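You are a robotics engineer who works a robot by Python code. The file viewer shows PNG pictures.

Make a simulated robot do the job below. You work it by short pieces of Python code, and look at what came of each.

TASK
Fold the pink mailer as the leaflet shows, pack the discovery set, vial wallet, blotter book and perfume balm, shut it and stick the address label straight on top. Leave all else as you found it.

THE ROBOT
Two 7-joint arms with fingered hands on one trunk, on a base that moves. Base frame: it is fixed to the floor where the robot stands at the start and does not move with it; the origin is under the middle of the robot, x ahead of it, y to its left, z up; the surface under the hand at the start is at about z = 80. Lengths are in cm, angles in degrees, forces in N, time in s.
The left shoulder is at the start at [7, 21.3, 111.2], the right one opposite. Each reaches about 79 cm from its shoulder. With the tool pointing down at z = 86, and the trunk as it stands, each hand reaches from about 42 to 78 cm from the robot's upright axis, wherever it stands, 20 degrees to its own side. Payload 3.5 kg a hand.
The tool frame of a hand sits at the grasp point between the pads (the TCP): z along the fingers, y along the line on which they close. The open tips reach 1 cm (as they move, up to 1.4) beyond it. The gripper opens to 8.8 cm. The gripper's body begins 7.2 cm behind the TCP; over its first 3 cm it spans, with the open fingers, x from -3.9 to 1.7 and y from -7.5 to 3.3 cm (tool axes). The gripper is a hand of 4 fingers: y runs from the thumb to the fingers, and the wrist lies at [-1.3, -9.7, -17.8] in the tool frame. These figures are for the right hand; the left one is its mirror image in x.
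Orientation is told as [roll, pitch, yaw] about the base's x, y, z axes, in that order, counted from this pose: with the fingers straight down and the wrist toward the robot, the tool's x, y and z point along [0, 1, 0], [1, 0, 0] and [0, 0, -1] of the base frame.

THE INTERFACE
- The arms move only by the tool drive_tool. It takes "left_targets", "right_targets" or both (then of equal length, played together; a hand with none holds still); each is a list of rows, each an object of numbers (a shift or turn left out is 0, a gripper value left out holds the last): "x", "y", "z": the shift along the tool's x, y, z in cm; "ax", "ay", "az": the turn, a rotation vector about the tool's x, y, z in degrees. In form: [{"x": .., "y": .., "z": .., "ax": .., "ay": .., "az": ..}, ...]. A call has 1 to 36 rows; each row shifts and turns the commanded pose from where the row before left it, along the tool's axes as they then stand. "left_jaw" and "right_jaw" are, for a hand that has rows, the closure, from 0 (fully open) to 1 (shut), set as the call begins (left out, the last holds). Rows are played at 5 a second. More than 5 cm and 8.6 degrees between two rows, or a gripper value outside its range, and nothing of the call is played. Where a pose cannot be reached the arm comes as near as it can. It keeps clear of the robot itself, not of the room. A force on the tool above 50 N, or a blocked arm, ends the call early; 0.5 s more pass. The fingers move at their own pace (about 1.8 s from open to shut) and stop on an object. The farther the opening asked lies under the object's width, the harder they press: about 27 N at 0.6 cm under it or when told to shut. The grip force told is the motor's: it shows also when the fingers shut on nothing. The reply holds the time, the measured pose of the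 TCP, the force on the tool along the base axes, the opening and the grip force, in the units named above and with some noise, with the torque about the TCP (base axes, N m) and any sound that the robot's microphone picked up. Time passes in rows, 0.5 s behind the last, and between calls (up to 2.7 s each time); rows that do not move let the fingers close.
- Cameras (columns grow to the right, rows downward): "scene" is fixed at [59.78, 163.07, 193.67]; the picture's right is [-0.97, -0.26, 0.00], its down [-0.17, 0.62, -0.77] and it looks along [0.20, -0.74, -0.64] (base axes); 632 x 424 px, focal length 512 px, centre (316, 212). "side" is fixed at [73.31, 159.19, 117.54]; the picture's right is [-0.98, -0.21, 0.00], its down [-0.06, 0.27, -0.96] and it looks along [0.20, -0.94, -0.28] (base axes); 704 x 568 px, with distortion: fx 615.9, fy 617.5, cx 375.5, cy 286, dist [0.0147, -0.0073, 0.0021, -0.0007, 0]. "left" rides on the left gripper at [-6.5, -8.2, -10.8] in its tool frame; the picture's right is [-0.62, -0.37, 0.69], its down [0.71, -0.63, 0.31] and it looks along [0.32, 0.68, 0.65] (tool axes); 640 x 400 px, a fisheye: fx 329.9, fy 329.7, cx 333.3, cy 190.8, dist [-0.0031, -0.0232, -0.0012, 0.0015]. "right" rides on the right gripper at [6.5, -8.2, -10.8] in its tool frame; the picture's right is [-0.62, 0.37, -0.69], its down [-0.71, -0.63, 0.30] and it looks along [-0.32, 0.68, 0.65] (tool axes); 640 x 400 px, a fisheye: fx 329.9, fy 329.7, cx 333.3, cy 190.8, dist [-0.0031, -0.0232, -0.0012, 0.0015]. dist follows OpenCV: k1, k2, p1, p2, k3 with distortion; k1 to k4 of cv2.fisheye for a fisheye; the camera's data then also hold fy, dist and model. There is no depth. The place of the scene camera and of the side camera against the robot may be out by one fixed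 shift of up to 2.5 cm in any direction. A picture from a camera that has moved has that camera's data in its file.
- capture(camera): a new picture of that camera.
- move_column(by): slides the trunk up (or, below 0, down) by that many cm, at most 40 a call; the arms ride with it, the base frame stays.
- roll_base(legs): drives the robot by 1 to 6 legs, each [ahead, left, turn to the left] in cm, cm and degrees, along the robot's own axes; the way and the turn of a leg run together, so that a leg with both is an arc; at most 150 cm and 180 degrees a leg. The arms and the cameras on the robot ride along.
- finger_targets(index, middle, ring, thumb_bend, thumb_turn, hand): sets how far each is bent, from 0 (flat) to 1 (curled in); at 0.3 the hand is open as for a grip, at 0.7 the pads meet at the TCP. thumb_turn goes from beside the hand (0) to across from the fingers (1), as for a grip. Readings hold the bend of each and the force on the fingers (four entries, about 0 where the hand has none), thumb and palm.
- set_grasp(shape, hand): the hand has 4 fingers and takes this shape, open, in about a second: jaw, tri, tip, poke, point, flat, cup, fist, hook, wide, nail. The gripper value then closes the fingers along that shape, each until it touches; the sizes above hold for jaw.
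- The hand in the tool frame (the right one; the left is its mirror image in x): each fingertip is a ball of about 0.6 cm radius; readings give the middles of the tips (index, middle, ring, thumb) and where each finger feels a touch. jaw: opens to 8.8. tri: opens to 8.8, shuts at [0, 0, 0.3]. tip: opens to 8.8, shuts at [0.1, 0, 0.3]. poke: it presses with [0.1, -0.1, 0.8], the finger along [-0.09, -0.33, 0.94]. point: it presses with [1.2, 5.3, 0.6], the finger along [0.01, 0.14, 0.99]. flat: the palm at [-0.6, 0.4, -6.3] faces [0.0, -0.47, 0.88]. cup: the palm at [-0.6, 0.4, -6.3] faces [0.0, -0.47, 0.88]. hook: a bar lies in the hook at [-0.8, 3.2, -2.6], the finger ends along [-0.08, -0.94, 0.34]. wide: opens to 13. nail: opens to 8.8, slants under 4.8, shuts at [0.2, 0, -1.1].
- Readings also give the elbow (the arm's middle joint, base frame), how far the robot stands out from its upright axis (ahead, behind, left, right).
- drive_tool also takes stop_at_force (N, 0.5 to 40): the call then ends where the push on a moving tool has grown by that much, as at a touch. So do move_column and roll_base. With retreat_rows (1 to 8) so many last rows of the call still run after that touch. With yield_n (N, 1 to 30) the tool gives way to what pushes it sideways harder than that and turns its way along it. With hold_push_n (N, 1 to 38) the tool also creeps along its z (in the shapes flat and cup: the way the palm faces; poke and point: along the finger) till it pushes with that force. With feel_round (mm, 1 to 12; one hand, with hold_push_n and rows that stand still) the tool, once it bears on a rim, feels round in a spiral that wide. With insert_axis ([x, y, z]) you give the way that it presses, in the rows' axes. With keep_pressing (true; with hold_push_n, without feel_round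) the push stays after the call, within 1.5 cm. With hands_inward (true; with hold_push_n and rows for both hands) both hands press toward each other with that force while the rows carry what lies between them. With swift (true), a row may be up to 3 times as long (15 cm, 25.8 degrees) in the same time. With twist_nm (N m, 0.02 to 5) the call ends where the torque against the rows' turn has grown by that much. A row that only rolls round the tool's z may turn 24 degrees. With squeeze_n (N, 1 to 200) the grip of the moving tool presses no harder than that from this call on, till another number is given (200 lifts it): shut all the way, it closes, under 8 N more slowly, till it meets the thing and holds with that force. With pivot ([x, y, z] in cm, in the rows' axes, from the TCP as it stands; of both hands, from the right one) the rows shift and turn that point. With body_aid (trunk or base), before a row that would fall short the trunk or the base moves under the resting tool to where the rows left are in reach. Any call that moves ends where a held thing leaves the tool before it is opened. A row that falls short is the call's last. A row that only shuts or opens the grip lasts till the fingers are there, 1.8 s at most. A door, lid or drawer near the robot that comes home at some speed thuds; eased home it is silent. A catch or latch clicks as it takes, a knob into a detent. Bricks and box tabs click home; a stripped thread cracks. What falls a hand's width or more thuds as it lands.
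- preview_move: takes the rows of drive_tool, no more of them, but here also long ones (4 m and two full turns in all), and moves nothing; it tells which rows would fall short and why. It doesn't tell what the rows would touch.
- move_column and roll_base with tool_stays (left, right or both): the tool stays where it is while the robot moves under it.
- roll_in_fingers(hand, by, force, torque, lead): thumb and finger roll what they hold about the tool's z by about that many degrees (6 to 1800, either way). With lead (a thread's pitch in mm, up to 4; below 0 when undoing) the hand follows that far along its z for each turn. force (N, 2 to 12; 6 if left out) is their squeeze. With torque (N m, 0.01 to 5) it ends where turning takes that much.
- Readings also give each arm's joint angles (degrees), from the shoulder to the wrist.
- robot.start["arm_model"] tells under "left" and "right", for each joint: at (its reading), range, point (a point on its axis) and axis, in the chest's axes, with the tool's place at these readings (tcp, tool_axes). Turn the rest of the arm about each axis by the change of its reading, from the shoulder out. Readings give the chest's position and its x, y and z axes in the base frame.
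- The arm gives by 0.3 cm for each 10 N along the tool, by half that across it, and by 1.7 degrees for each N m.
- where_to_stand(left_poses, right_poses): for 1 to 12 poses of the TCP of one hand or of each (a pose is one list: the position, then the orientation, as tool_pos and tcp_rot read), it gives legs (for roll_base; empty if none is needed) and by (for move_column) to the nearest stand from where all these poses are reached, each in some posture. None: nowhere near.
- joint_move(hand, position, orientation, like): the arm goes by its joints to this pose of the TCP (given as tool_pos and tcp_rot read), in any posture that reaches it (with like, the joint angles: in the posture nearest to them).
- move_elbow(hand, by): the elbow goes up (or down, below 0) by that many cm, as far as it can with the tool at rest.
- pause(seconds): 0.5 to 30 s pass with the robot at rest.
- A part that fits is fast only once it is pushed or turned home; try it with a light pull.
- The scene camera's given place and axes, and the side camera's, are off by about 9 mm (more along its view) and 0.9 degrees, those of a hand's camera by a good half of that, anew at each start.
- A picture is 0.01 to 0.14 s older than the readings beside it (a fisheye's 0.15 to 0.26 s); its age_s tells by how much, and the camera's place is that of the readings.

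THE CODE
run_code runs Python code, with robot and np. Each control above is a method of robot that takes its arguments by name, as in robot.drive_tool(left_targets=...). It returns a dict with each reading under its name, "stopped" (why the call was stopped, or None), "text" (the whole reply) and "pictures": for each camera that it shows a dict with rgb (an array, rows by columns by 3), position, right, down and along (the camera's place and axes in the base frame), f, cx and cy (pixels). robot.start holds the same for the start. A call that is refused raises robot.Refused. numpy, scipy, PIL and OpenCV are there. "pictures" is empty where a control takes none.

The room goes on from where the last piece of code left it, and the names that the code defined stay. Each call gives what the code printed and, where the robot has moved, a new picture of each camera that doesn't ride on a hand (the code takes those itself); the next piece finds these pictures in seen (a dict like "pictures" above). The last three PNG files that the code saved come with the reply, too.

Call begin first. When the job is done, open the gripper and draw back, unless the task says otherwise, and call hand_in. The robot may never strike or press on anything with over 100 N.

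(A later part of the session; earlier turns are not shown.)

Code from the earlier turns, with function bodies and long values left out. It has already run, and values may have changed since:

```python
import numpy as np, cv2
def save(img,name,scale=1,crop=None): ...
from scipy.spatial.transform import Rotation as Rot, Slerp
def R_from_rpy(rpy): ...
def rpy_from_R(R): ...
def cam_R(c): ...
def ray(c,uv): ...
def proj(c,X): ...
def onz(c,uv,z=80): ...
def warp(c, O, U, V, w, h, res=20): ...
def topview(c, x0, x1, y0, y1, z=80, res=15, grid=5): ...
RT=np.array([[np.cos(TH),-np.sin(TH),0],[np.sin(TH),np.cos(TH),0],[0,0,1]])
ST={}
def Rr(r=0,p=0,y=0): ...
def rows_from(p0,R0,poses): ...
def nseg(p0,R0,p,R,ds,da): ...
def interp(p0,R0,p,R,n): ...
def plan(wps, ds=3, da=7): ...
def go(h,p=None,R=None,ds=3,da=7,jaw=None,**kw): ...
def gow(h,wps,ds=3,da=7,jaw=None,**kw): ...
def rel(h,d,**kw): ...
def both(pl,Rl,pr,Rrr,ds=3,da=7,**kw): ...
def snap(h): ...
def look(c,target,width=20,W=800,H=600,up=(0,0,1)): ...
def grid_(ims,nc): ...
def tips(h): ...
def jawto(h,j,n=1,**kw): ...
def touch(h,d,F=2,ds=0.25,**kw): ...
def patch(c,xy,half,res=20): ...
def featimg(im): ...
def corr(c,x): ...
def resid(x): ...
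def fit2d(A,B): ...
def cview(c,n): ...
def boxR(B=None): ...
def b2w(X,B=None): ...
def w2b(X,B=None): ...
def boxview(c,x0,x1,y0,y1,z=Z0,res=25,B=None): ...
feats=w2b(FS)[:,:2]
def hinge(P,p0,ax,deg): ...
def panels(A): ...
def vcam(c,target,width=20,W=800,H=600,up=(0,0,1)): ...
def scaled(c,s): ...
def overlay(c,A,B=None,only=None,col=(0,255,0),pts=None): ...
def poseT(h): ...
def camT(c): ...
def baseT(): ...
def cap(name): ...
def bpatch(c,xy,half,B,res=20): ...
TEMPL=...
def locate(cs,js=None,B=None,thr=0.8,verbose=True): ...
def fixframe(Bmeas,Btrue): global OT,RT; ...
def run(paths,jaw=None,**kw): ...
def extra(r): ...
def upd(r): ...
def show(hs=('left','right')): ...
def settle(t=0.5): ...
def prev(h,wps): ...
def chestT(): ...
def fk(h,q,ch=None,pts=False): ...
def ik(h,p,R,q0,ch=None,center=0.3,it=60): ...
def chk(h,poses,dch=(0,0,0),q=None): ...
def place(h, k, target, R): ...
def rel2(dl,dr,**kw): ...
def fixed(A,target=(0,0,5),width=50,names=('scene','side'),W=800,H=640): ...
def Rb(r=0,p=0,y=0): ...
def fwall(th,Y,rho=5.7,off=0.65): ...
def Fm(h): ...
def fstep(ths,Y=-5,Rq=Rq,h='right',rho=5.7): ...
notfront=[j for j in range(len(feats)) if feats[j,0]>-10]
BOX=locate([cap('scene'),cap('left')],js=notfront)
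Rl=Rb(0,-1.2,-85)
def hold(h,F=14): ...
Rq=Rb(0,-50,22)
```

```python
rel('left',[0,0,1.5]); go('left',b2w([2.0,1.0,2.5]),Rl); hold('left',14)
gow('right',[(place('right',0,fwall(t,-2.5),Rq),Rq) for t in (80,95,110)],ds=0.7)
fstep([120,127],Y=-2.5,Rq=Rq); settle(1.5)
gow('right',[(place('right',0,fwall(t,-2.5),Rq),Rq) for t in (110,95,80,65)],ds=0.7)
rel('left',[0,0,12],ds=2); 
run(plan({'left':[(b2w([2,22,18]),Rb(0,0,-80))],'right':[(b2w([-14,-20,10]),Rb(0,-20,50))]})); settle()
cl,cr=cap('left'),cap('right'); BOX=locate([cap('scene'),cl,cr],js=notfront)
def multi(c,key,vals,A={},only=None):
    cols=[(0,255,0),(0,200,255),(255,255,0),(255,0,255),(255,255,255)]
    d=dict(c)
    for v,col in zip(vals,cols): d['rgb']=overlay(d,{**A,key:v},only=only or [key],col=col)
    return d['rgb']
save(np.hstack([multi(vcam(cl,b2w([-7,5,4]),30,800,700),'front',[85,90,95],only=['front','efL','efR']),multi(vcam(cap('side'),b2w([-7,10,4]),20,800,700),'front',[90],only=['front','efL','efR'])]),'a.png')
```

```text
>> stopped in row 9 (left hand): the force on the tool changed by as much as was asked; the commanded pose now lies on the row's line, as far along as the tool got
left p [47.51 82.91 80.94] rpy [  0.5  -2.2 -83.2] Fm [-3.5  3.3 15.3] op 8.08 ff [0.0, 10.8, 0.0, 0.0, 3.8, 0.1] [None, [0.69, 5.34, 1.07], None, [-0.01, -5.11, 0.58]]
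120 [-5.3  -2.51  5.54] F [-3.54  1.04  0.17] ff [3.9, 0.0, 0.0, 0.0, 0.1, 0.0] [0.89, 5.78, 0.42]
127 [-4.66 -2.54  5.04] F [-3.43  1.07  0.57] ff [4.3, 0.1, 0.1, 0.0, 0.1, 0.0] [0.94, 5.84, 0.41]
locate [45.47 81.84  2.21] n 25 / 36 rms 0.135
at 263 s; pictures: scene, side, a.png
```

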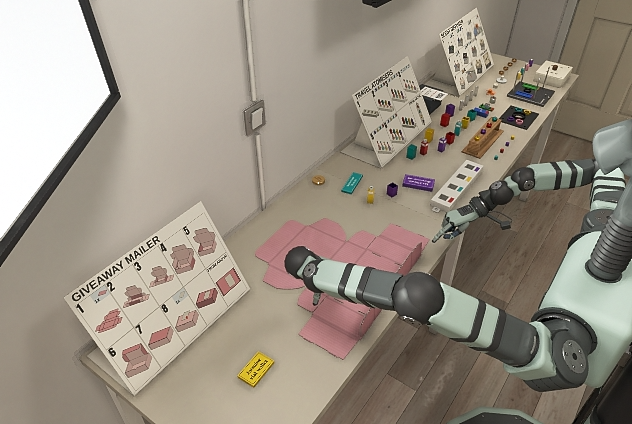

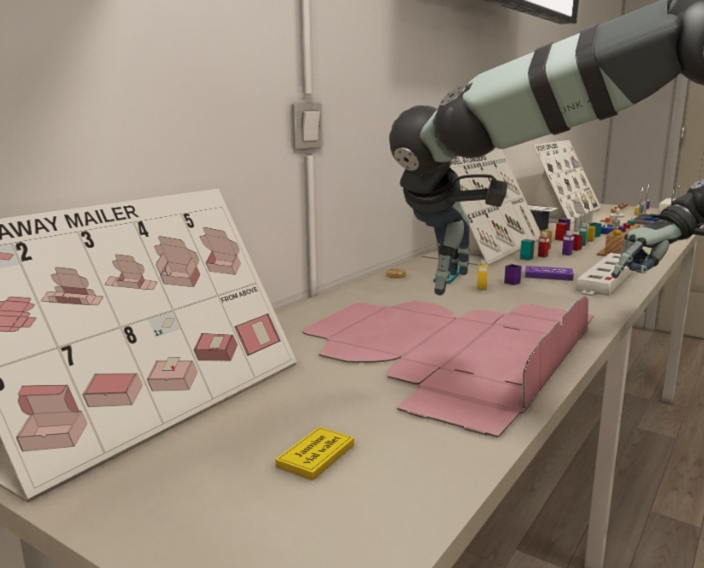

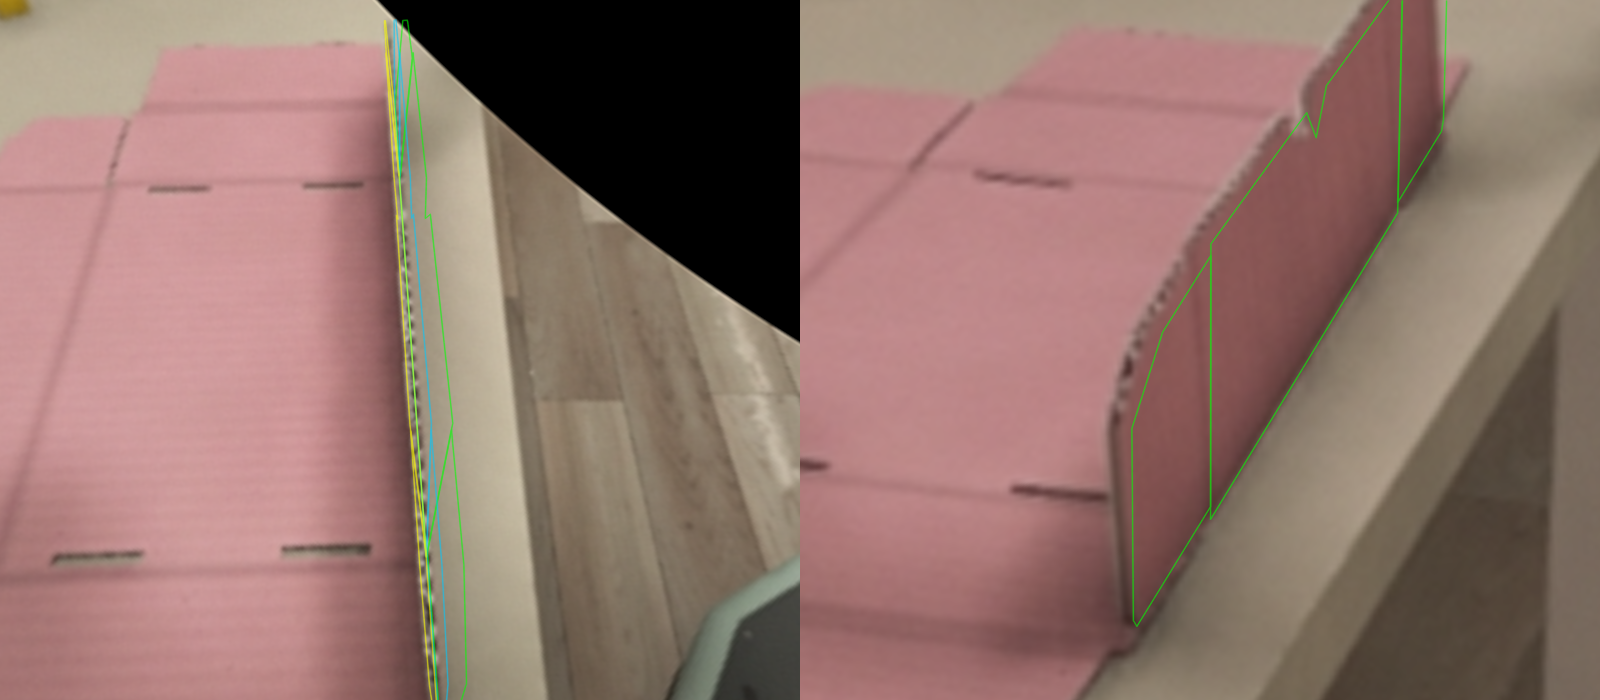

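```python
def chest_at(u,v,hd,z=111.2):
    return np.array([u,v,z]),Rot.from_euler('z',hd,degrees=True).as_matrix()
SEEDS={'left':[[108,11,31,71,-5,-28,-72],[150,50,30,110,40,0,-40],[60,40,60,100,-30,0,-100]],'right':[[108,11,31,71,-5,-28,-72],[150,50,30,110,40,0,-40],[60,40,60,100,-30,0,-100]]}
def best(h,p,R,ch):
    o=[ik(h,p,R,s,ch,center=0.15,it=45) for s in SEEDS[h]]
    o.sort(key=lambda t:(t[1]>0.3,-t[2] if t[1]<=0.3 else t[1])); return o[0]
def stands(poses,cands):
    for c in cands:
        ch=chest_at(*c); s=''
        for h,p,R in poses:
            q,e,m=best(h,p,R,ch); s+=' %s:%s'%(h[0],('%2.0f'%m) if e<0.3 else 'X%.0f'%e)
        print(c,s)
tI=np.array([-0.94,8.1,-2.02]); tIR=tI*[-1,1,1]
ps=[('left',place('left',tI,b2w([19,20,0.9]),Rb(0,0,-80)),Rb(0,0,-80)),('left',place('left',tI,b2w([19,9,0.9]),Rb(0,0,-80)),Rb(0,0,-80)),
    ('left',place('left',tI,b2w([13,6,10]),Rb(0,0,-105)),Rb(0,0,-105)),('left',place('left',tI,b2w([4,6,5]),Rb(0,0,-110)),Rb(0,0,-110)),
    ('right',b2w([-7.65,0,4.5]),Rb(0,0,0)),('right',b2w([-6,0,19]),Rb(0,18,0)),('right',b2w([0,-2,1]),Rb(0,0,70)),('right',place('right',tIR,b2w([0,-8,0.8]),Rb(0,0,80)),Rb(0,0,80))]
stands(ps,[(-4,82,0),(0,82,0),(4,82,0),(0,95,0),(0,100,-20),(4,100,-20),(4,105,-30),(0,85,-20),(4,90,-15,120),(0,95,-15,118)])
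```

```text
(-4, 82, 0)  l:X4 l:X2 l:X2 l:40 r:17 r:27 r:49 r:54
(0, 82, 0)  l:X0 l:32 l:33 l:46 r:13 r:26 r:39 r:43
(4, 82, 0)  l:46 l:50 l:43 l:48 r: 8 r:22 r:30 r:33
(0, 95, 0)  l:37 l:26 l:19 l:32 r: 1 r:17 r:37 r:52
(0, 100, -20)  l:64 l:59 l:51 l:57 r:17 r:29 r:45 r:47
(4, 100, -20)  l:59 l:62 l:57 l:46 r: 8 r:24 r:47 r:50
(4, 105, -30)  l:50 l:55 l:55 l:41 r:16 r:29 r:39 r:37
(0, 85, -20)  l:59 l:63 l:51 l:46 r:13 r:17 r:28 r:39
(4, 90, -15, 120)  l:62 l:63 l:55 l:53 r:15 r:23 r:42 r:52
(0, 95, -15, 118)  l:53 l:52 l:47 l:53 r:20 r:29 r:44 r:50
at 263 s; pictures: none, as the robot has not moved
```

```python
def drive_to(u,v,hd,**kw):
    b=baseT(); a=np.radians(b[2]); d=np.array([u,v])-b[:2]
    legs=[[float(d[0]*np.cos(a)+d[1]*np.sin(a)),float(-d[0]*np.sin(a)+d[1]*np.cos(a)),0]]
    if abs(hd-b[2])>1: legs.append([0,0,float(hd-b[2])])
    r=upd(robot.roll_base(legs=legs,**kw)); extra(r); print('base',baseT()); return r
def column(by,**kw):
    r=upd(robot.move_column(by=by,**kw)); extra(r); return r
both([42,100,100],Rr(0,0,-45),[40,62,98],Rr(0,0,45))
column(7)
drive_to(0,95,-15)
upd(robot.set_grasp(shape='flat',hand='left')); upd(robot.set_grasp(shape='jaw',hand='right'))
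both(b2w([4,24,16]),Rb(0,0,-70),b2w([0,-20,20]),Rb(0,0,35)); settle(); show()
cl,cr,cs=cap('left'),cap('right'),cap('scene')
Bs=locate([cs],js=notfront); locate([cl],js=notfront); locate([cr],js=notfront); Bm=locate([cl,cr],js=notfront)
save(np.hstack([overlay(scaled(cl,1.25),dict(front=92)),overlay(scaled(cr,1.25),dict(front=92))]),'a.png')
```

```text
base [ -0.46  94.61 -14.82]
left p [ 48.51 105.8   95.96] rpy [  0.2  -0.1 -67.4] Fm [0.  0.  0.2] op 0.0 ff [0.0, 0.0, 0.1, 0.1, 0.0, 0.0] 
right p [46.22 61.92 99.94] rpy [-0.4 -0.1 37.1] Fm [-0.1  0.1 -0.2] op 8.2 ff [0.1, 0.0, 0.0, 0.0, 0.0, 0.0] 
locate [45.57 81.84  2.21] n 13 / 13 rms 0.064
locate [45.46 81.76  1.73] n 15 / 15 rms 0.106
locate [45.92 81.92  1.94] n 11 / 12 rms 0.158
locate [45.46 81.76  1.73] n 15 / 27 rms 0.106
at 273 s; pictures: scene, side, a.png
```

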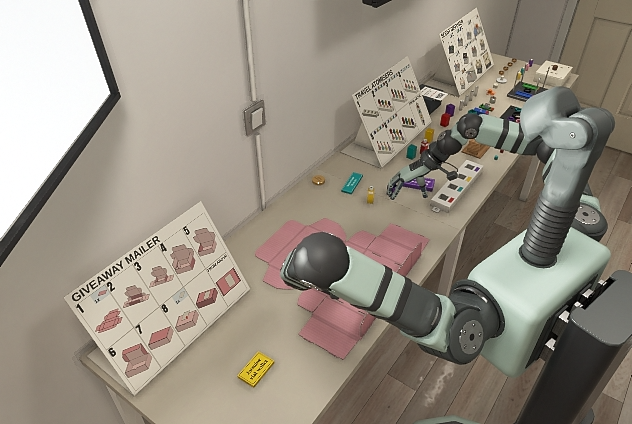

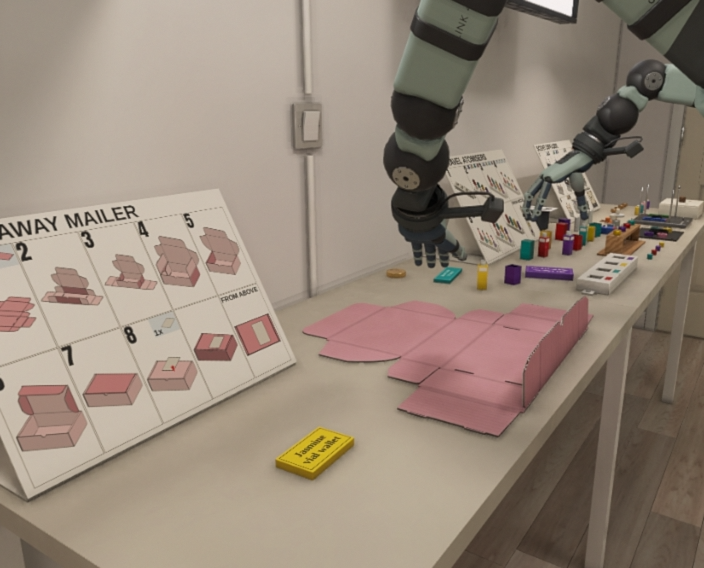

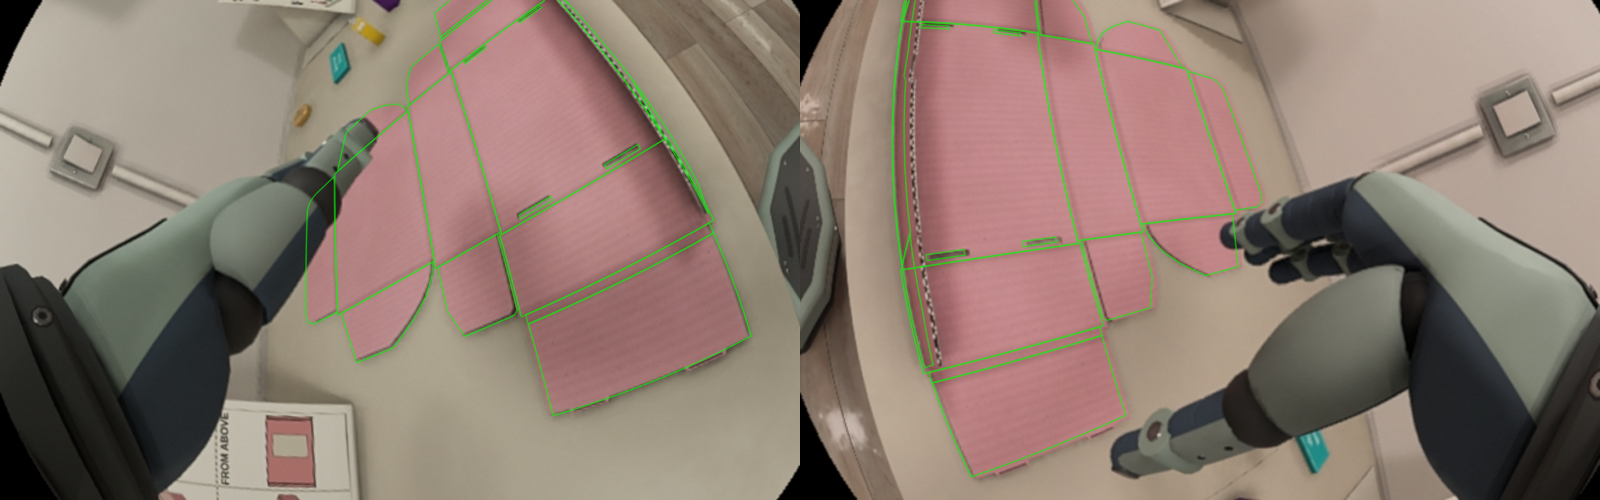

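```python
BOX=Bs; AA=dict(front=92)
Rl=Rb(0,0,-72); pl=place('left',0,b2w([19,21.5,1.3]),Rl)
Rq=Rb(0,0,0); pr=b2w([-7.4,0.8,4.2])
ok=prev('left',[(pl+[0,0,8],Rl),(pl,Rl)]) and prev('right',[(pr+[0,0,12],Rq),(pr,Rq),(pr+[3.5,0,14],Rb(0,12,0))])
if ok:
    gow('left',[(pl+[0,0,8],Rl)]); gow('left',[(pl,Rl)],ds=1,stop_at_force=3)
    gow('right',[(pr+[0,0,12],Rq)],jaw=0.55); settle(); show(); print(w2b(tips('left')),w2b(tips('right')))
    gow('right',[(pr,Rq)],ds=1,stop_at_force=3); settle(); show(['right']); print(w2b(tips('right')))
    cl,cr=cap('left'),cap('right')
    save(np.hstack([overlay(scaled(cl,1.25),AA),overlay(scaled(cr,1.25),AA)]),'a.png')
```

```text
PREV every row is in reach
PREV every row is in reach
left p [ 61.87 111.84  79.08] rpy [  0.   0. -70.] Fm [-0.2  0.2  0.2] op 0.0 ff [0.0, 0.0, 0.0, 0.0, 0.0, 0.0] 
right p [38.12 82.24 96.38] rpy [-0.3  0.2  2.3] Fm [-0.3  0.4  0.2] op 3.99 ff [0.0, 0.1, 0.1, 0.0, 0.0, 0.0] 
[[18.98 21.4   1.04]
 [21.03 21.19  0.65]
 [22.49 22.54  1.05]
 [15.67 23.81  3.05]] [[ -4.94   1.18  16.09]
 [ -4.83  -0.22  16.13]
 [ -4.74  -1.59  16.43]
 [-10.05   0.63  16.2 ]]
right p [38.09 82.39 84.01] rpy [0.  0.  2.3] Fm [-0.2  0.  -0. ] op 3.99 ff [0.1, 0.0, 0.1, 0.0, 0.1, 0.1] 
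[[ -4.96   1.33   3.73]
 [ -4.85  -0.07   3.76]
 [ -4.77  -1.44   4.06]
 [-10.07   0.78   3.82]]
at 288 s; pictures: scene, side, a.png
```

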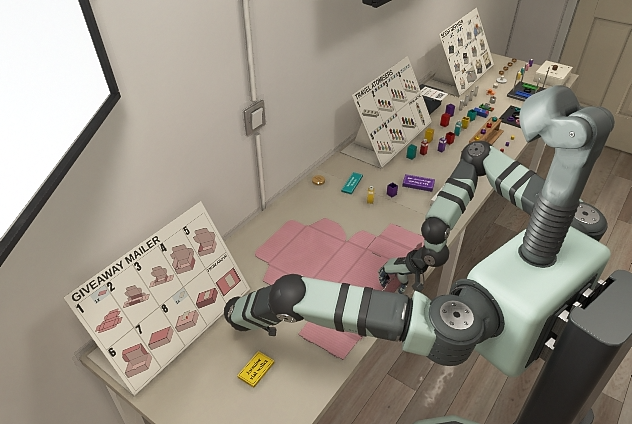

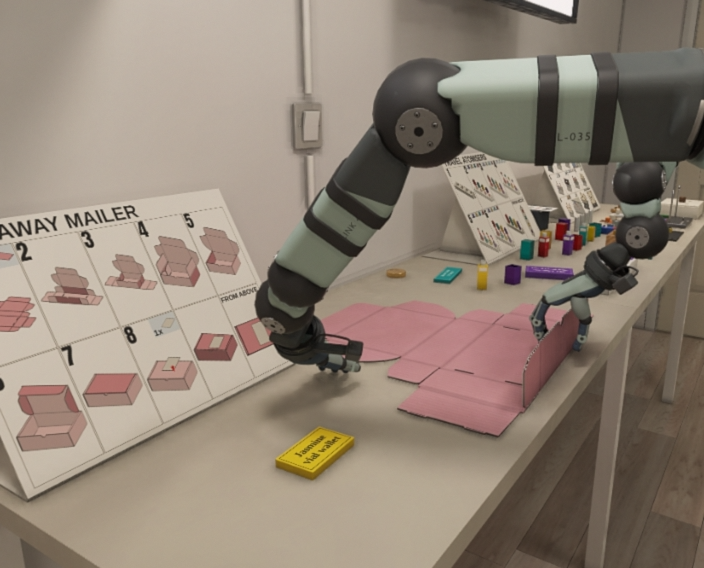

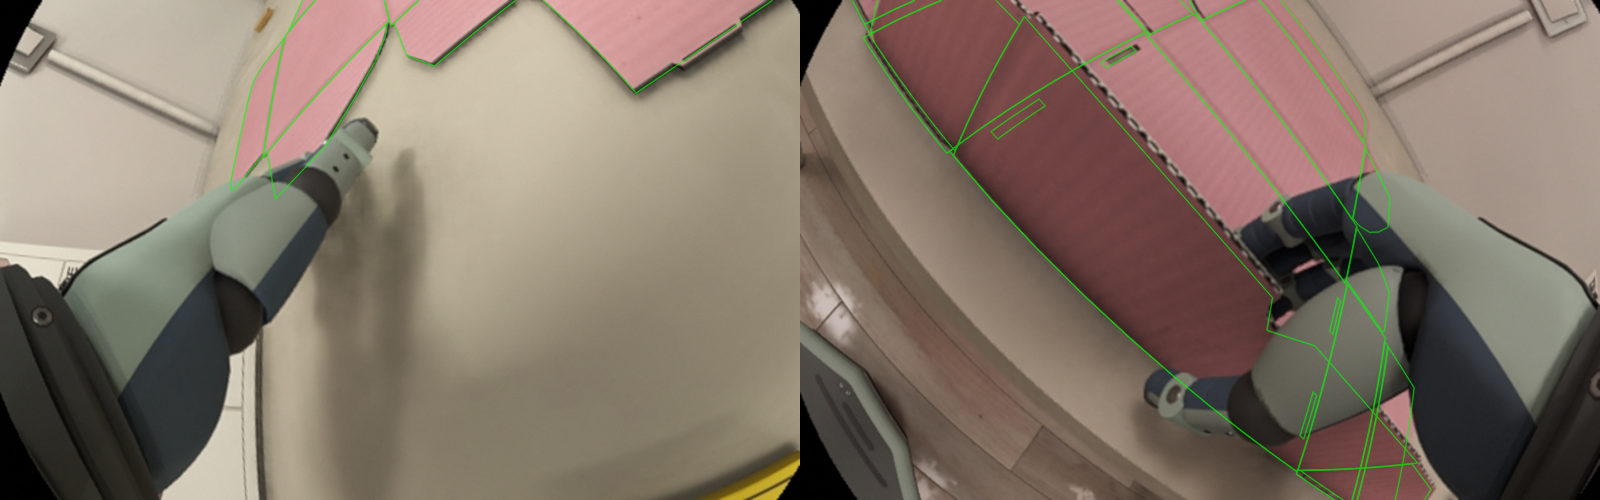

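```python
rel('left',[0,0,0.2])
jawto('right',1.0,1,squeeze_n=12); settle(); show(['right']); print(ST['right_grasp_force'])
p0,R0=poseT('right'); piv=b2w([36.6,0,0]); ay=boxR()[:,1]
def rotabout(p,R,piv,ax,deg,degR=None):
    Q=Rot.from_rotvec(np.radians(deg)*np.array(ax)).as_matrix(); Q2=Q if degR is None else Rot.from_rotvec(np.radians(degR)*np.array(ax)).as_matrix()
    return piv+Q@(p-piv),Q2@R
PINCH0=(p0,R0)
gow('right',[rotabout(p0,R0,piv,ay,a,a*0.6) for a in (5,10)],ds=0.8); settle(); show(['right'])
save(fixed(None,target=(10,5,3),width=55),'a.png')
save(cap('left')['rgb'],'b.png',1.5)
```

```text
right p [38.07 82.39 84.  ] rpy [0.  0.  2.4] Fm [-0.1  0.1 -0.1] op 0.01 ff [7.0, 2.3, 2.1, 0.0, 11.4, 0.0] [[0.62, -0.06, 0.35], [-0.85, -0.14, 0.37], [-2.29, -0.08, 0.01], [-0.06, -0.32, 0.3]]
11.9
right p [39.53 82.48 91.61] rpy [0.1 5.9 2. ] Fm [-0.3  0.5 -0.2] op 0.01 ff [6.1, 2.5, 2.5, 0.0, 11.1, 0.1] [[0.29, -0.08, 0.34], [-0.91, -0.09, 0.3], [-2.29, -0.15, 0.03], [0.03, -0.39, 0.28]]
at 295 s; pictures: scene, side, a.png, b.png
```

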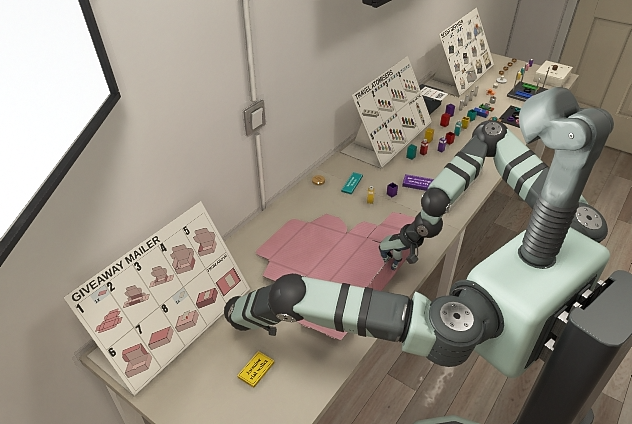

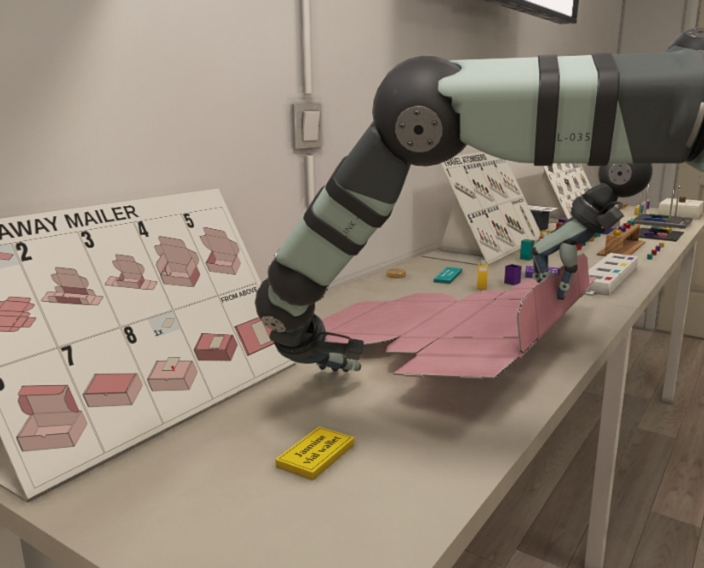

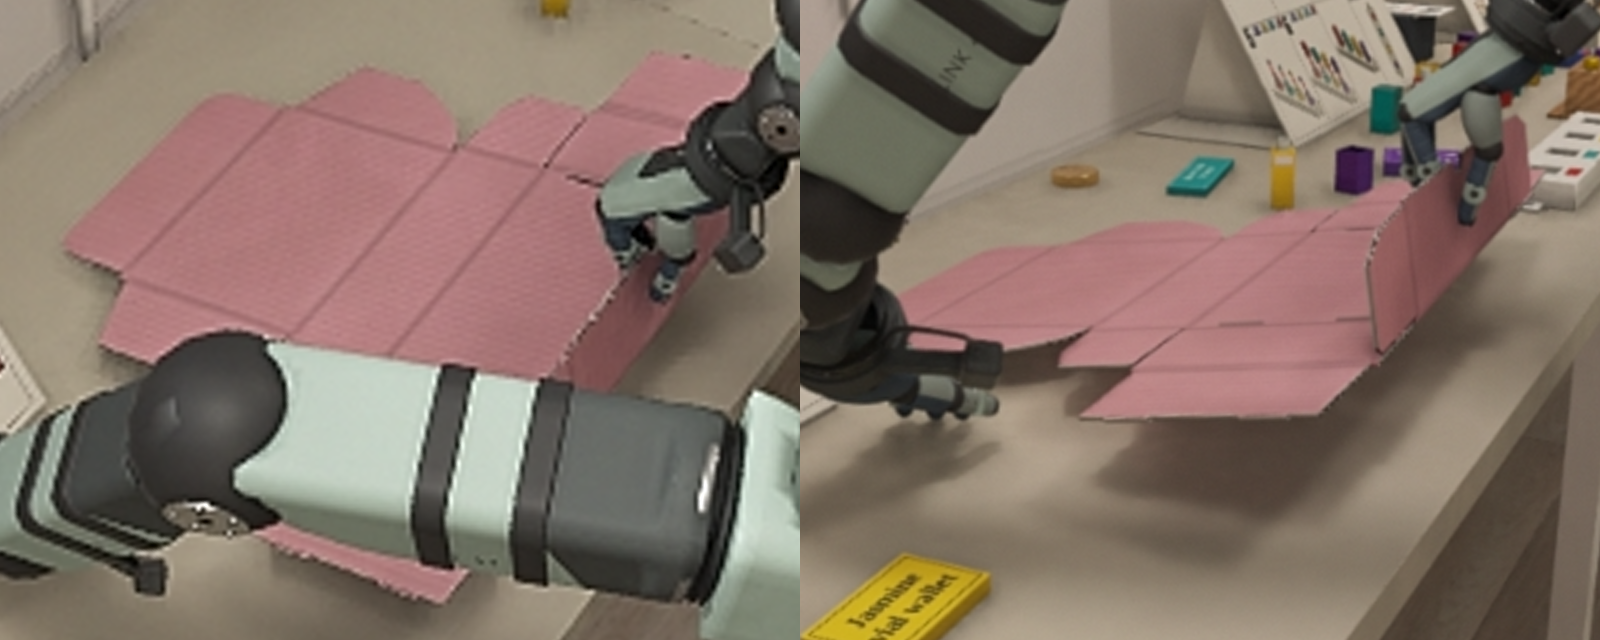

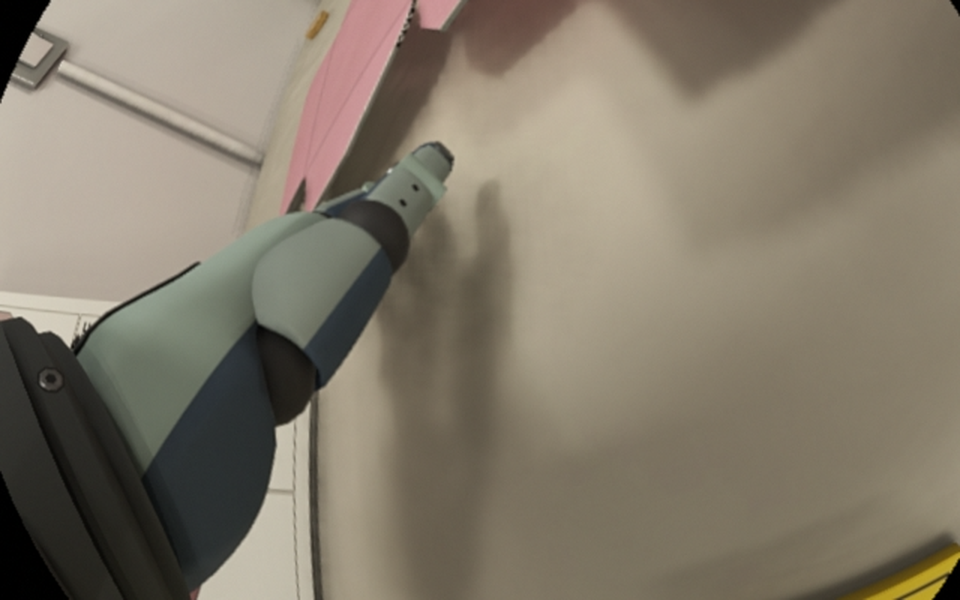

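```python
gow('right',[rotabout(p0,R0,piv,ay,a,b) for a,b in ((15,8),(20,9))],ds=0.8); settle(); show(['right'])
save(np.hstack([look(cap('side'),b2w([15,10,5]),50),look(cap('left'),b2w([18,12,5]),30)]),'a.png')
```

```text
right p [42.04 82.39 98.85] rpy [0.2 8.9 2.7] Fm [ 0.2 -0.4 -0.4] op 0.01 ff [7.7, 1.9, 2.5, 0.1, 12.2, 0.0] [[0.6, -0.03, 0.3], [-1.05, -0.05, 0.32], [-2.28, -0.1, 0.02], [0.0, -0.33, 0.27]]
at 298 s; pictures: scene, side, a.png
```

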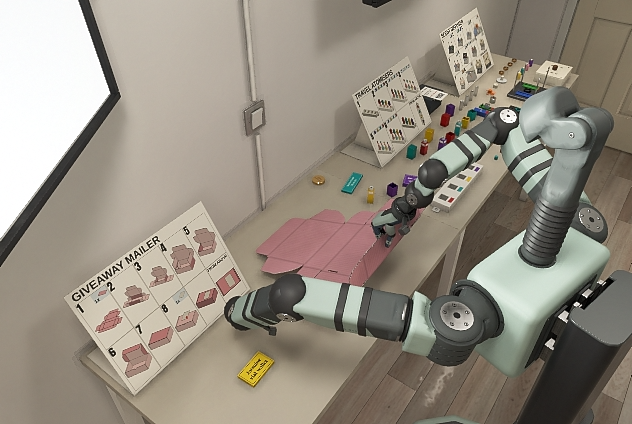

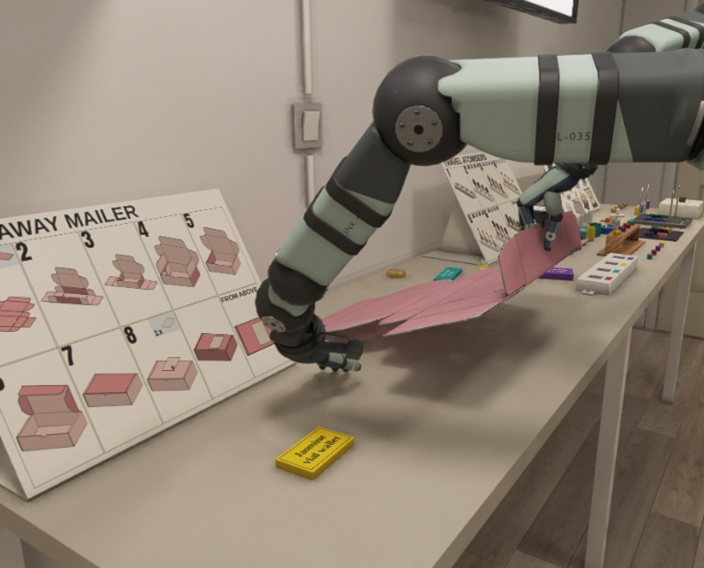

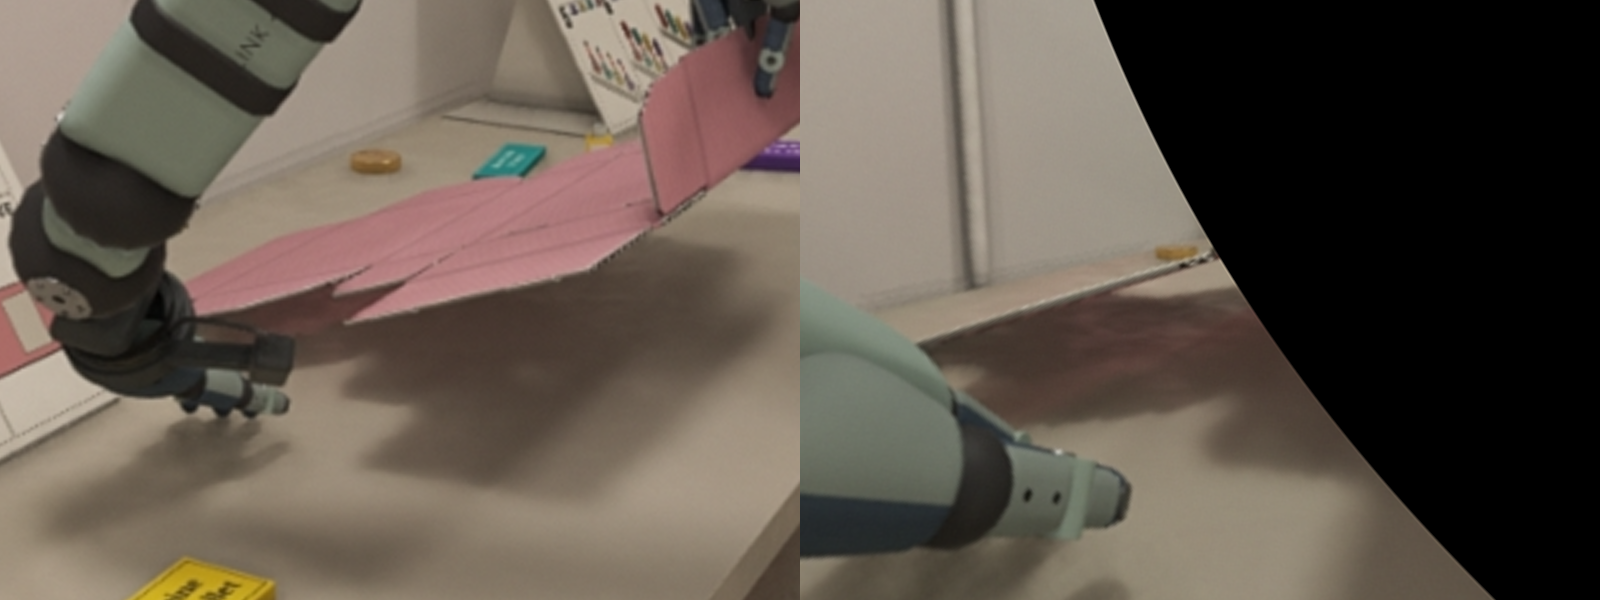

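```python
Rl=Rb(0,0,-90)
gow('left',[(place('left',0,b2w([19,21,1.25]),Rl),Rl),(place('left',0,b2w([19,11,1.25]),Rl),Rl)],ds=1,stop_at_force=3); settle(); show(['left']); print(w2b(tips('left')))
im1=look(cap('side'),b2w([10,10,5]),50)
gow('right',[rotabout(p0,R0,piv,ay,a,b) for a,b in ((15,7),(10,3),(5,-2),(1.5,-5))],ds=0.8,stop_at_force=4); settle(); show()
save(np.hstack([im1,look(cap('side'),b2w([10,10,5]),50)]),'a.png')
```

```text
left p [ 64.82 101.55  79.33] rpy [ -0.1   0.2 -87.6] Fm [ 0.1  0.1 -0.3] op 0.0 ff [0.2, 0.0, 0.1, 0.1, 0.1, 0.0] 
[[19.06 10.9   1.26]
 [20.95 10.09  0.87]
 [22.75 10.93  1.27]
 [16.64 14.2   3.29]]
left p [ 64.79 101.55  79.33] rpy [ -0.1   0.3 -87.6] Fm [-0.3 -0.1 -0.6] op 0.0 ff [0.1, 0.6, 0.0, 0.1, 0.1, 0.0] [None, [0.91, 5.93, -5.18], None, None]
right p [38.2 82.4 85.1] rpy [-0.1 -4.8  2.2] Fm [ 0.3 -0.4  0.4] op 0.01 ff [10.3, 1.9, 0.2, 0.0, 12.4, 0.0] [[0.8, -0.03, 0.41], [-0.94, -0.12, 0.25], None, [0.05, -0.33, 0.23]]
at 311 s; pictures: scene, side, a.png
```

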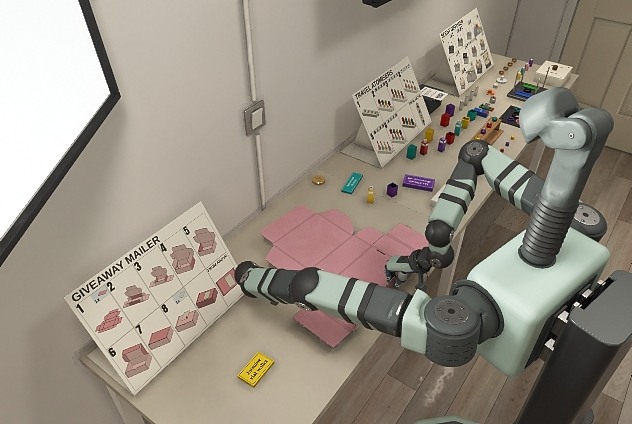

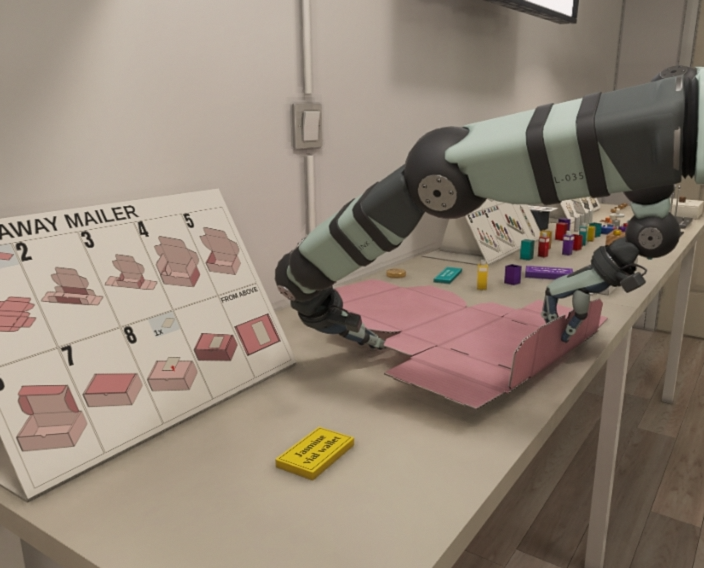

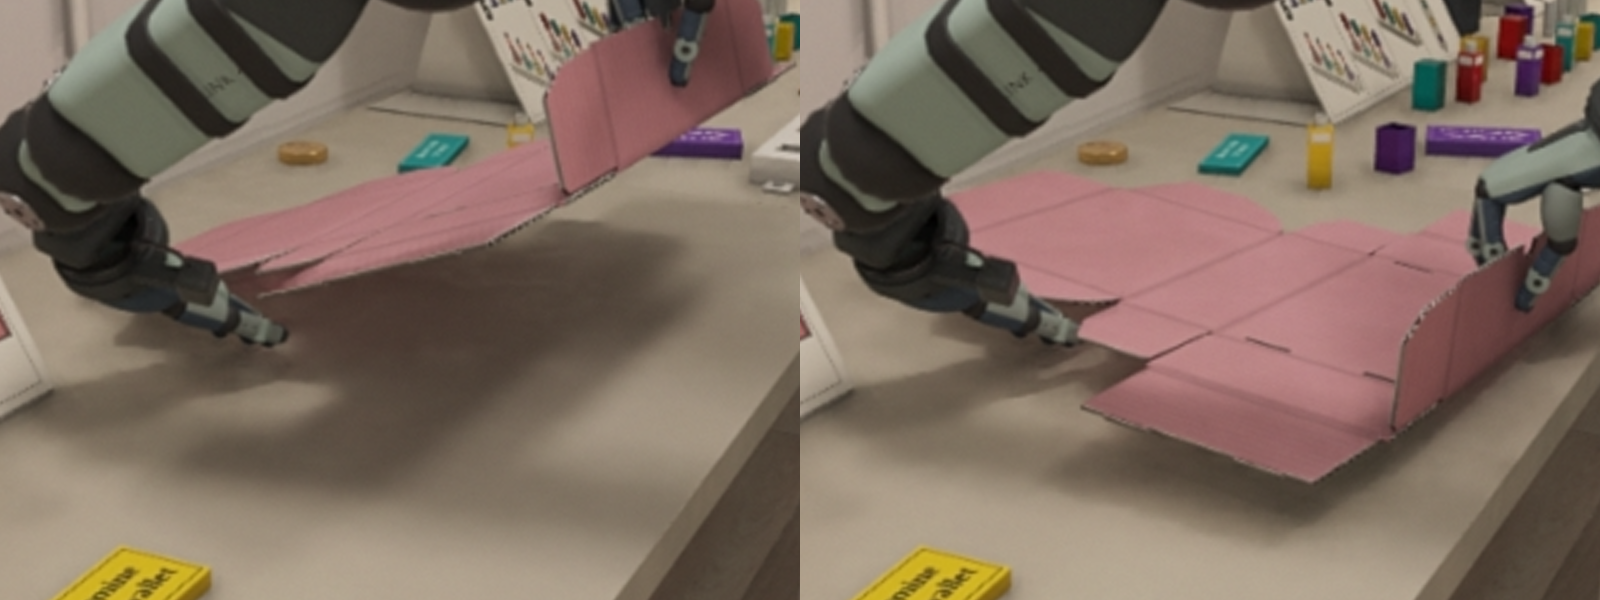

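```python
rel('right',[0,0,-0.8],ds=0.4,stop_at_force=2)
jawto('right',0.5,1); rel('right',[0,0,9],ds=2)
Rq=Rb(0,-1.2,65)
gow('right',[(b2w([-0.5,-0.5,12]),Rq)],jaw=0.0,squeeze_n=200); gow('right',[(b2w([-0.5,-0.5,5]),Rq)],ds=1.5)
r=go('right',b2w([-0.5,-0.5,1.6]),None,ds=0.4,stop_at_force=6); show()
r=upd(robot.drive_tool(right_targets=[dict(x=0)]*10,hold_push_n=14)); extra(r); settle(); show()
basej=[j for j in range(len(feats)) if abs(feats[j,0])<8.5]
B1=locate([cap('scene'),cap('right')],js=basej)
save(fixed(dict(front=92,back=20),target=(8,3,3),width=55),'a.png')
```

```text
left p [ 64.78 101.55  79.36] rpy [ -0.1   0.1 -87.6] F [-0.6  0.3  0.4] op 0.0 ff [0.1, 0.1, 0.0, 0.0, 0.0, 0.0] 
right p [45.1  81.42 81.5 ] rpy [-0.  -1.3 67.3] F [ 0.   0.2 -0.3] op 8.63 ff [0.0, 0.1, 0.0, 0.1, 0.1, 0.1] 
left p [ 64.56 101.58  79.36] rpy [ -0.1   0.1 -87.6] Fm [ 0.2 -0.1  0.1] op 0.0 ff [0.1, 0.0, 0.1, 0.0, 0.1, 0.0] 
right p [45.2  81.43 81.02] rpy [-0.4 -1.6 67.1] Fm [-2.1 -3.1 13.7] op 8.05 ff [0.1, 7.0, 0.0, 0.0, 6.3, 0.1] [None, [-0.63, 5.48, 0.91], None, [0.17, -5.41, 0.64]]
locate: too few 0
at 327 s; pictures: scene, side, a.png
```

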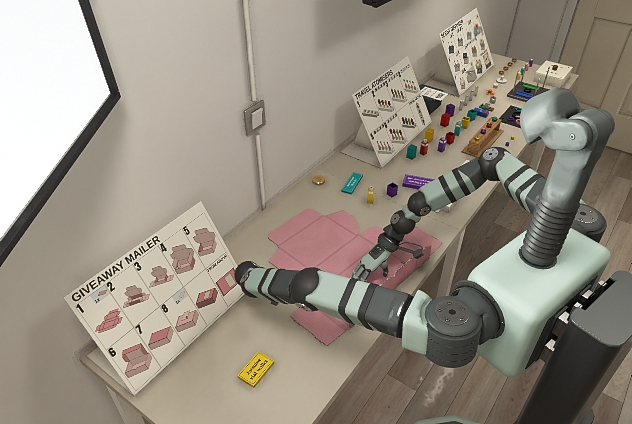

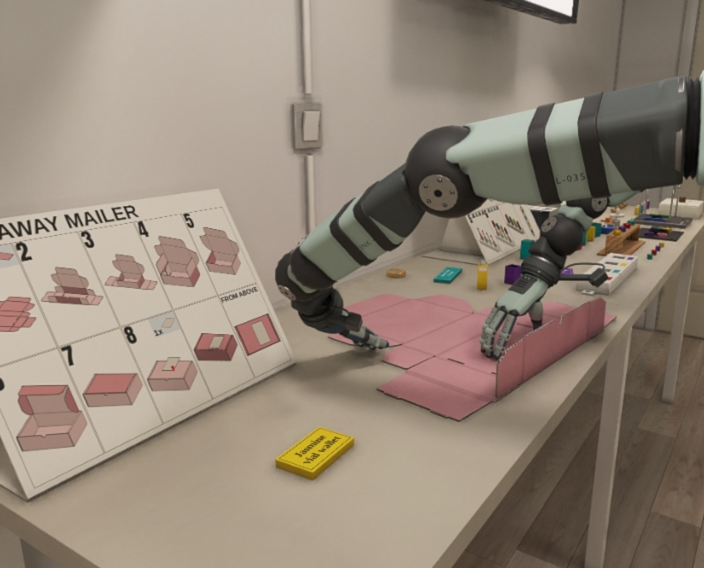

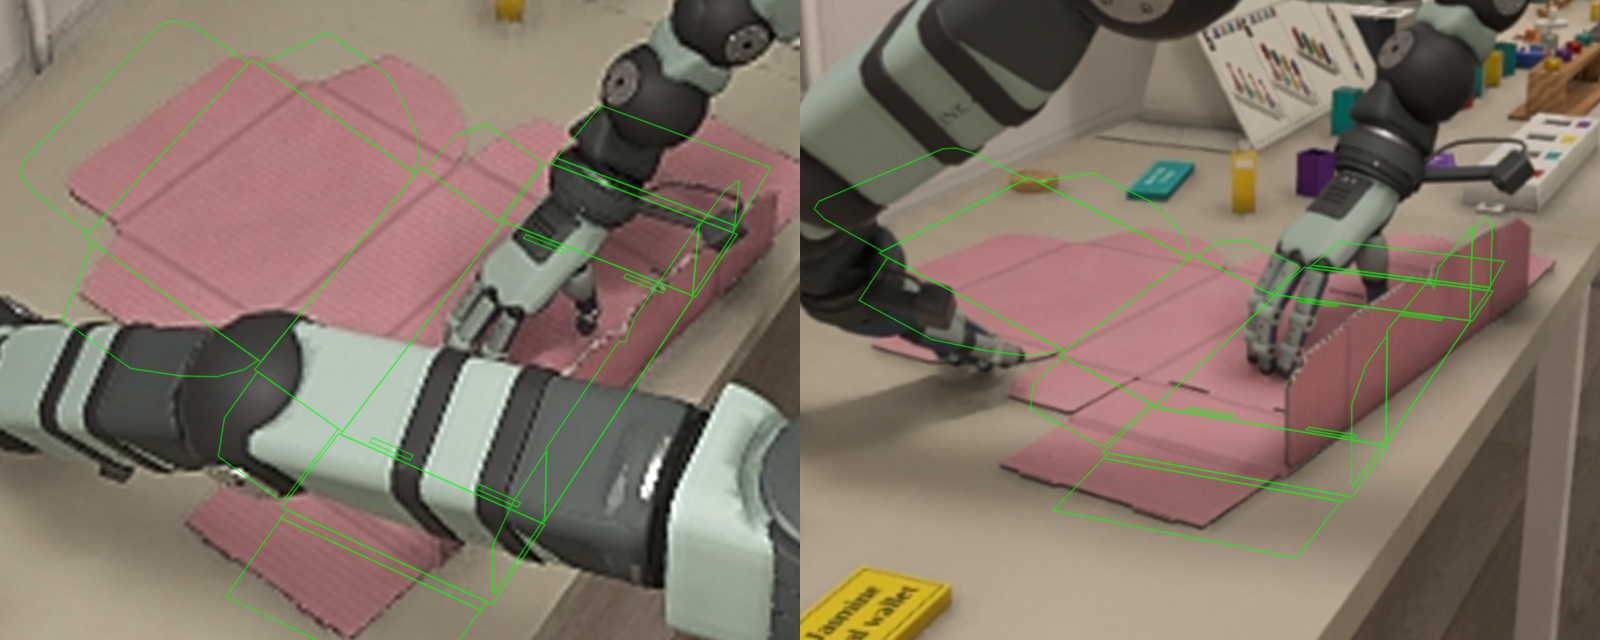

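```python
def locate_wide(cs,js=None,B=None,dxy=(0,),dyaw=(-15,-10,-5,0,5,10)):
    B=BOX if B is None else np.array(B,float); js=range(len(feats)) if js is None else js
    bestv=None
    for dy in dyaw:
        Bc=B+[0,0,dy]; acc=np.zeros((2*8*10+1,2*8*10+1),np.float32)
        for c in cs:
            for j in js:
                im=cv2.resize(featimg(bpatch(c,feats[j],10.2,Bc)),None,fx=.5,fy=.5,interpolation=cv2.INTER_AREA)
                m=cv2.matchTemplate(im,cv2.resize(TEMPL[j],None,fx=.5,fy=.5,interpolation=cv2.INTER_AREA),cv2.TM_CCOEFF_NORMED)
                m=np.nan_to_num(m)[:161,:161]; acc[:m.shape[0],:m.shape[1]]+=cv2.dilate(np.clip(m-0.55,0,1),np.ones((13,13)))
        _,mx,_,(u,v)=cv2.minMaxLoc(cv2.GaussianBlur(acc,(0,0),3))
        if bestv is None or mx>bestv[0]: bestv=(mx,np.r_[b2w([-(v-80)/10,-(u-80)/10,0],Bc)[:2],Bc[2]])
    print('wide',bestv); return locate(cs,js,bestv[1])
cs,cl,cr=cap('scene'),cap('left'),cap('right')
B1=locate_wide([cs],js=notfront,dyaw=(-20,-17,-14,-11,-8,-5))
print(w2b(tips('left'),B1))
save(np.hstack([overlay(scaled(cl,1.25),AA,B1),overlay(vcam(cap('side'),tips('left')[0],25,800,500),AA,B1)]),'a.png')
```

```text
wide (3.8287672996520996, array([46.48, 79.87, -8.79]))
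locate [46.3  79.83 -8.54] n 7 / 9 rms 0.116
[[15.42 16.13  1.31]
 [17.36 15.85  0.65]
 [18.97 16.99  1.04]
 [12.4  18.87  3.33]]
at 331 s; pictures: a.png
```

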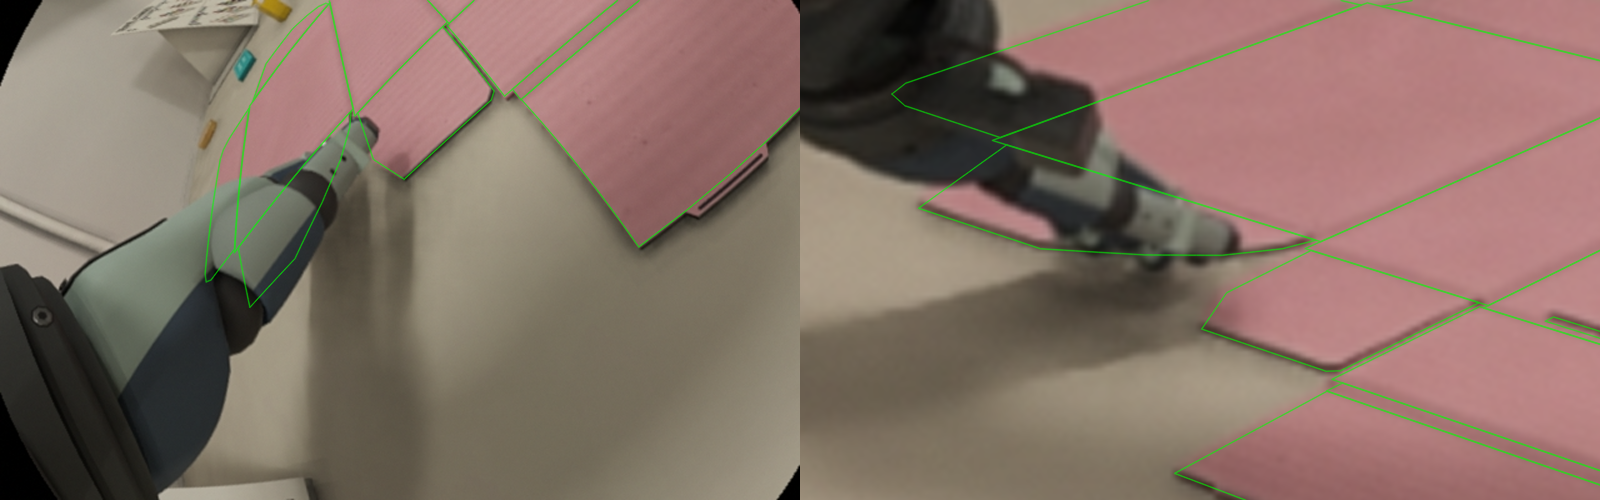

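```python
BT=BOX.copy(); BOX=B1
rel('left',[0,0,2]); 
Rl=boxR(BT)@Rr(0,-16,-90)
gow('left',[(place('left',1,b2w([21.5,22,3],BT),Rl),Rl)],ds=1.5,stop_at_force=3)
rel('right',[0,0,11],ds=2); settle()
BOX=locate([cap('scene'),cap('right')],js=notfront)
Rq=Rb(0,0,0); pr=b2w([-7.4,0.8,4.2])
gow('right',[(pr+[0,0,9],Rq)],jaw=0.55); gow('right',[(pr,Rq)],ds=1,stop_at_force=3)
touch('left',[0,0,-3],1.5,0.25); show(['left']); print(w2b(tips('left'),BT)); rel('left',[0,0,0.25])
jawto('right',1.0,1,squeeze_n=12); settle(); show(['right'])
p0,R0=poseT('right'); pb=w2b(p0); Rbx=boxR().T@R0
def lifted(a,b,B):
    return rotabout(b2w(pb,B),boxR(B)@Rbx,b2w([36.6,0,0],B),boxR(B)[:,1],a,b)
gow('right',[lifted(5,2,BOX),lifted(14,6,BOX),lifted(18,4,(BOX+BT)/2),lifted(18,4,BT)],ds=0.8); settle(); show()
save(fixed(None,target=(10,5,3),width=55),'a.png')
```

```text
>> left hand out of reach, approached as far as the arm can: row 7 (row 7: the arm is stretched; short by 0.6 cm and 1.0 degrees)
locate [46.37 79.85 -8.62] n 12 / 14 rms 0.115
  >> left hand out of reach, approached as far as the arm can: row 4 (row 4: the arm is stretched; short by 0.4 cm and 0.0 degrees)
left p [ 64.9  110.69  78.95] rpy [ -0.2 -13.1 -87.5] F [ 0.1 -0.4  0.2] op 0.0 ff [0.0, 0.1, 0.0, 0.0, 0.1, 0.0] 
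[[19.51 20.68  2.69]
 [21.38 19.92  2.19]
 [23.16 20.81  2.38]
 [17.05 24.31  3.91]]
right p [39.33 82.01 84.33] rpy [ 0.  -0.1 -8.6] Fm [ 0.   0.2 -0.4] op 0.02 ff [9.2, 1.4, 2.0, 0.0, 12.3, 0.1] [[0.46, -0.16, 0.29], [-0.87, -0.23, 0.22], [-2.28, -0.12, -0.01], [0.04, -0.5, 0.36]]
left p [ 64.69 110.65  79.33] rpy [ -0.3 -13.2 -87.5] Fm [ 0.2 -0.3 -0.1] op 0.0 ff [0.0, 0.0, 0.0, 0.0, 0.0, 0.1] 
right p [41.66 82.7  97.74] rpy [0.2 3.9 2.1] Fm [-0.   0.2 -1. ] op 0.02 ff [9.8, 1.2, 1.6, 0.0, 12.4, 0.0] [[0.5, -0.13, 0.29], [-0.92, -0.23, 0.1], [-2.28, -0.27, -0.04], [-0.04, -0.38, 0.27]]
at 357 s; pictures: scene, side, a.png
```

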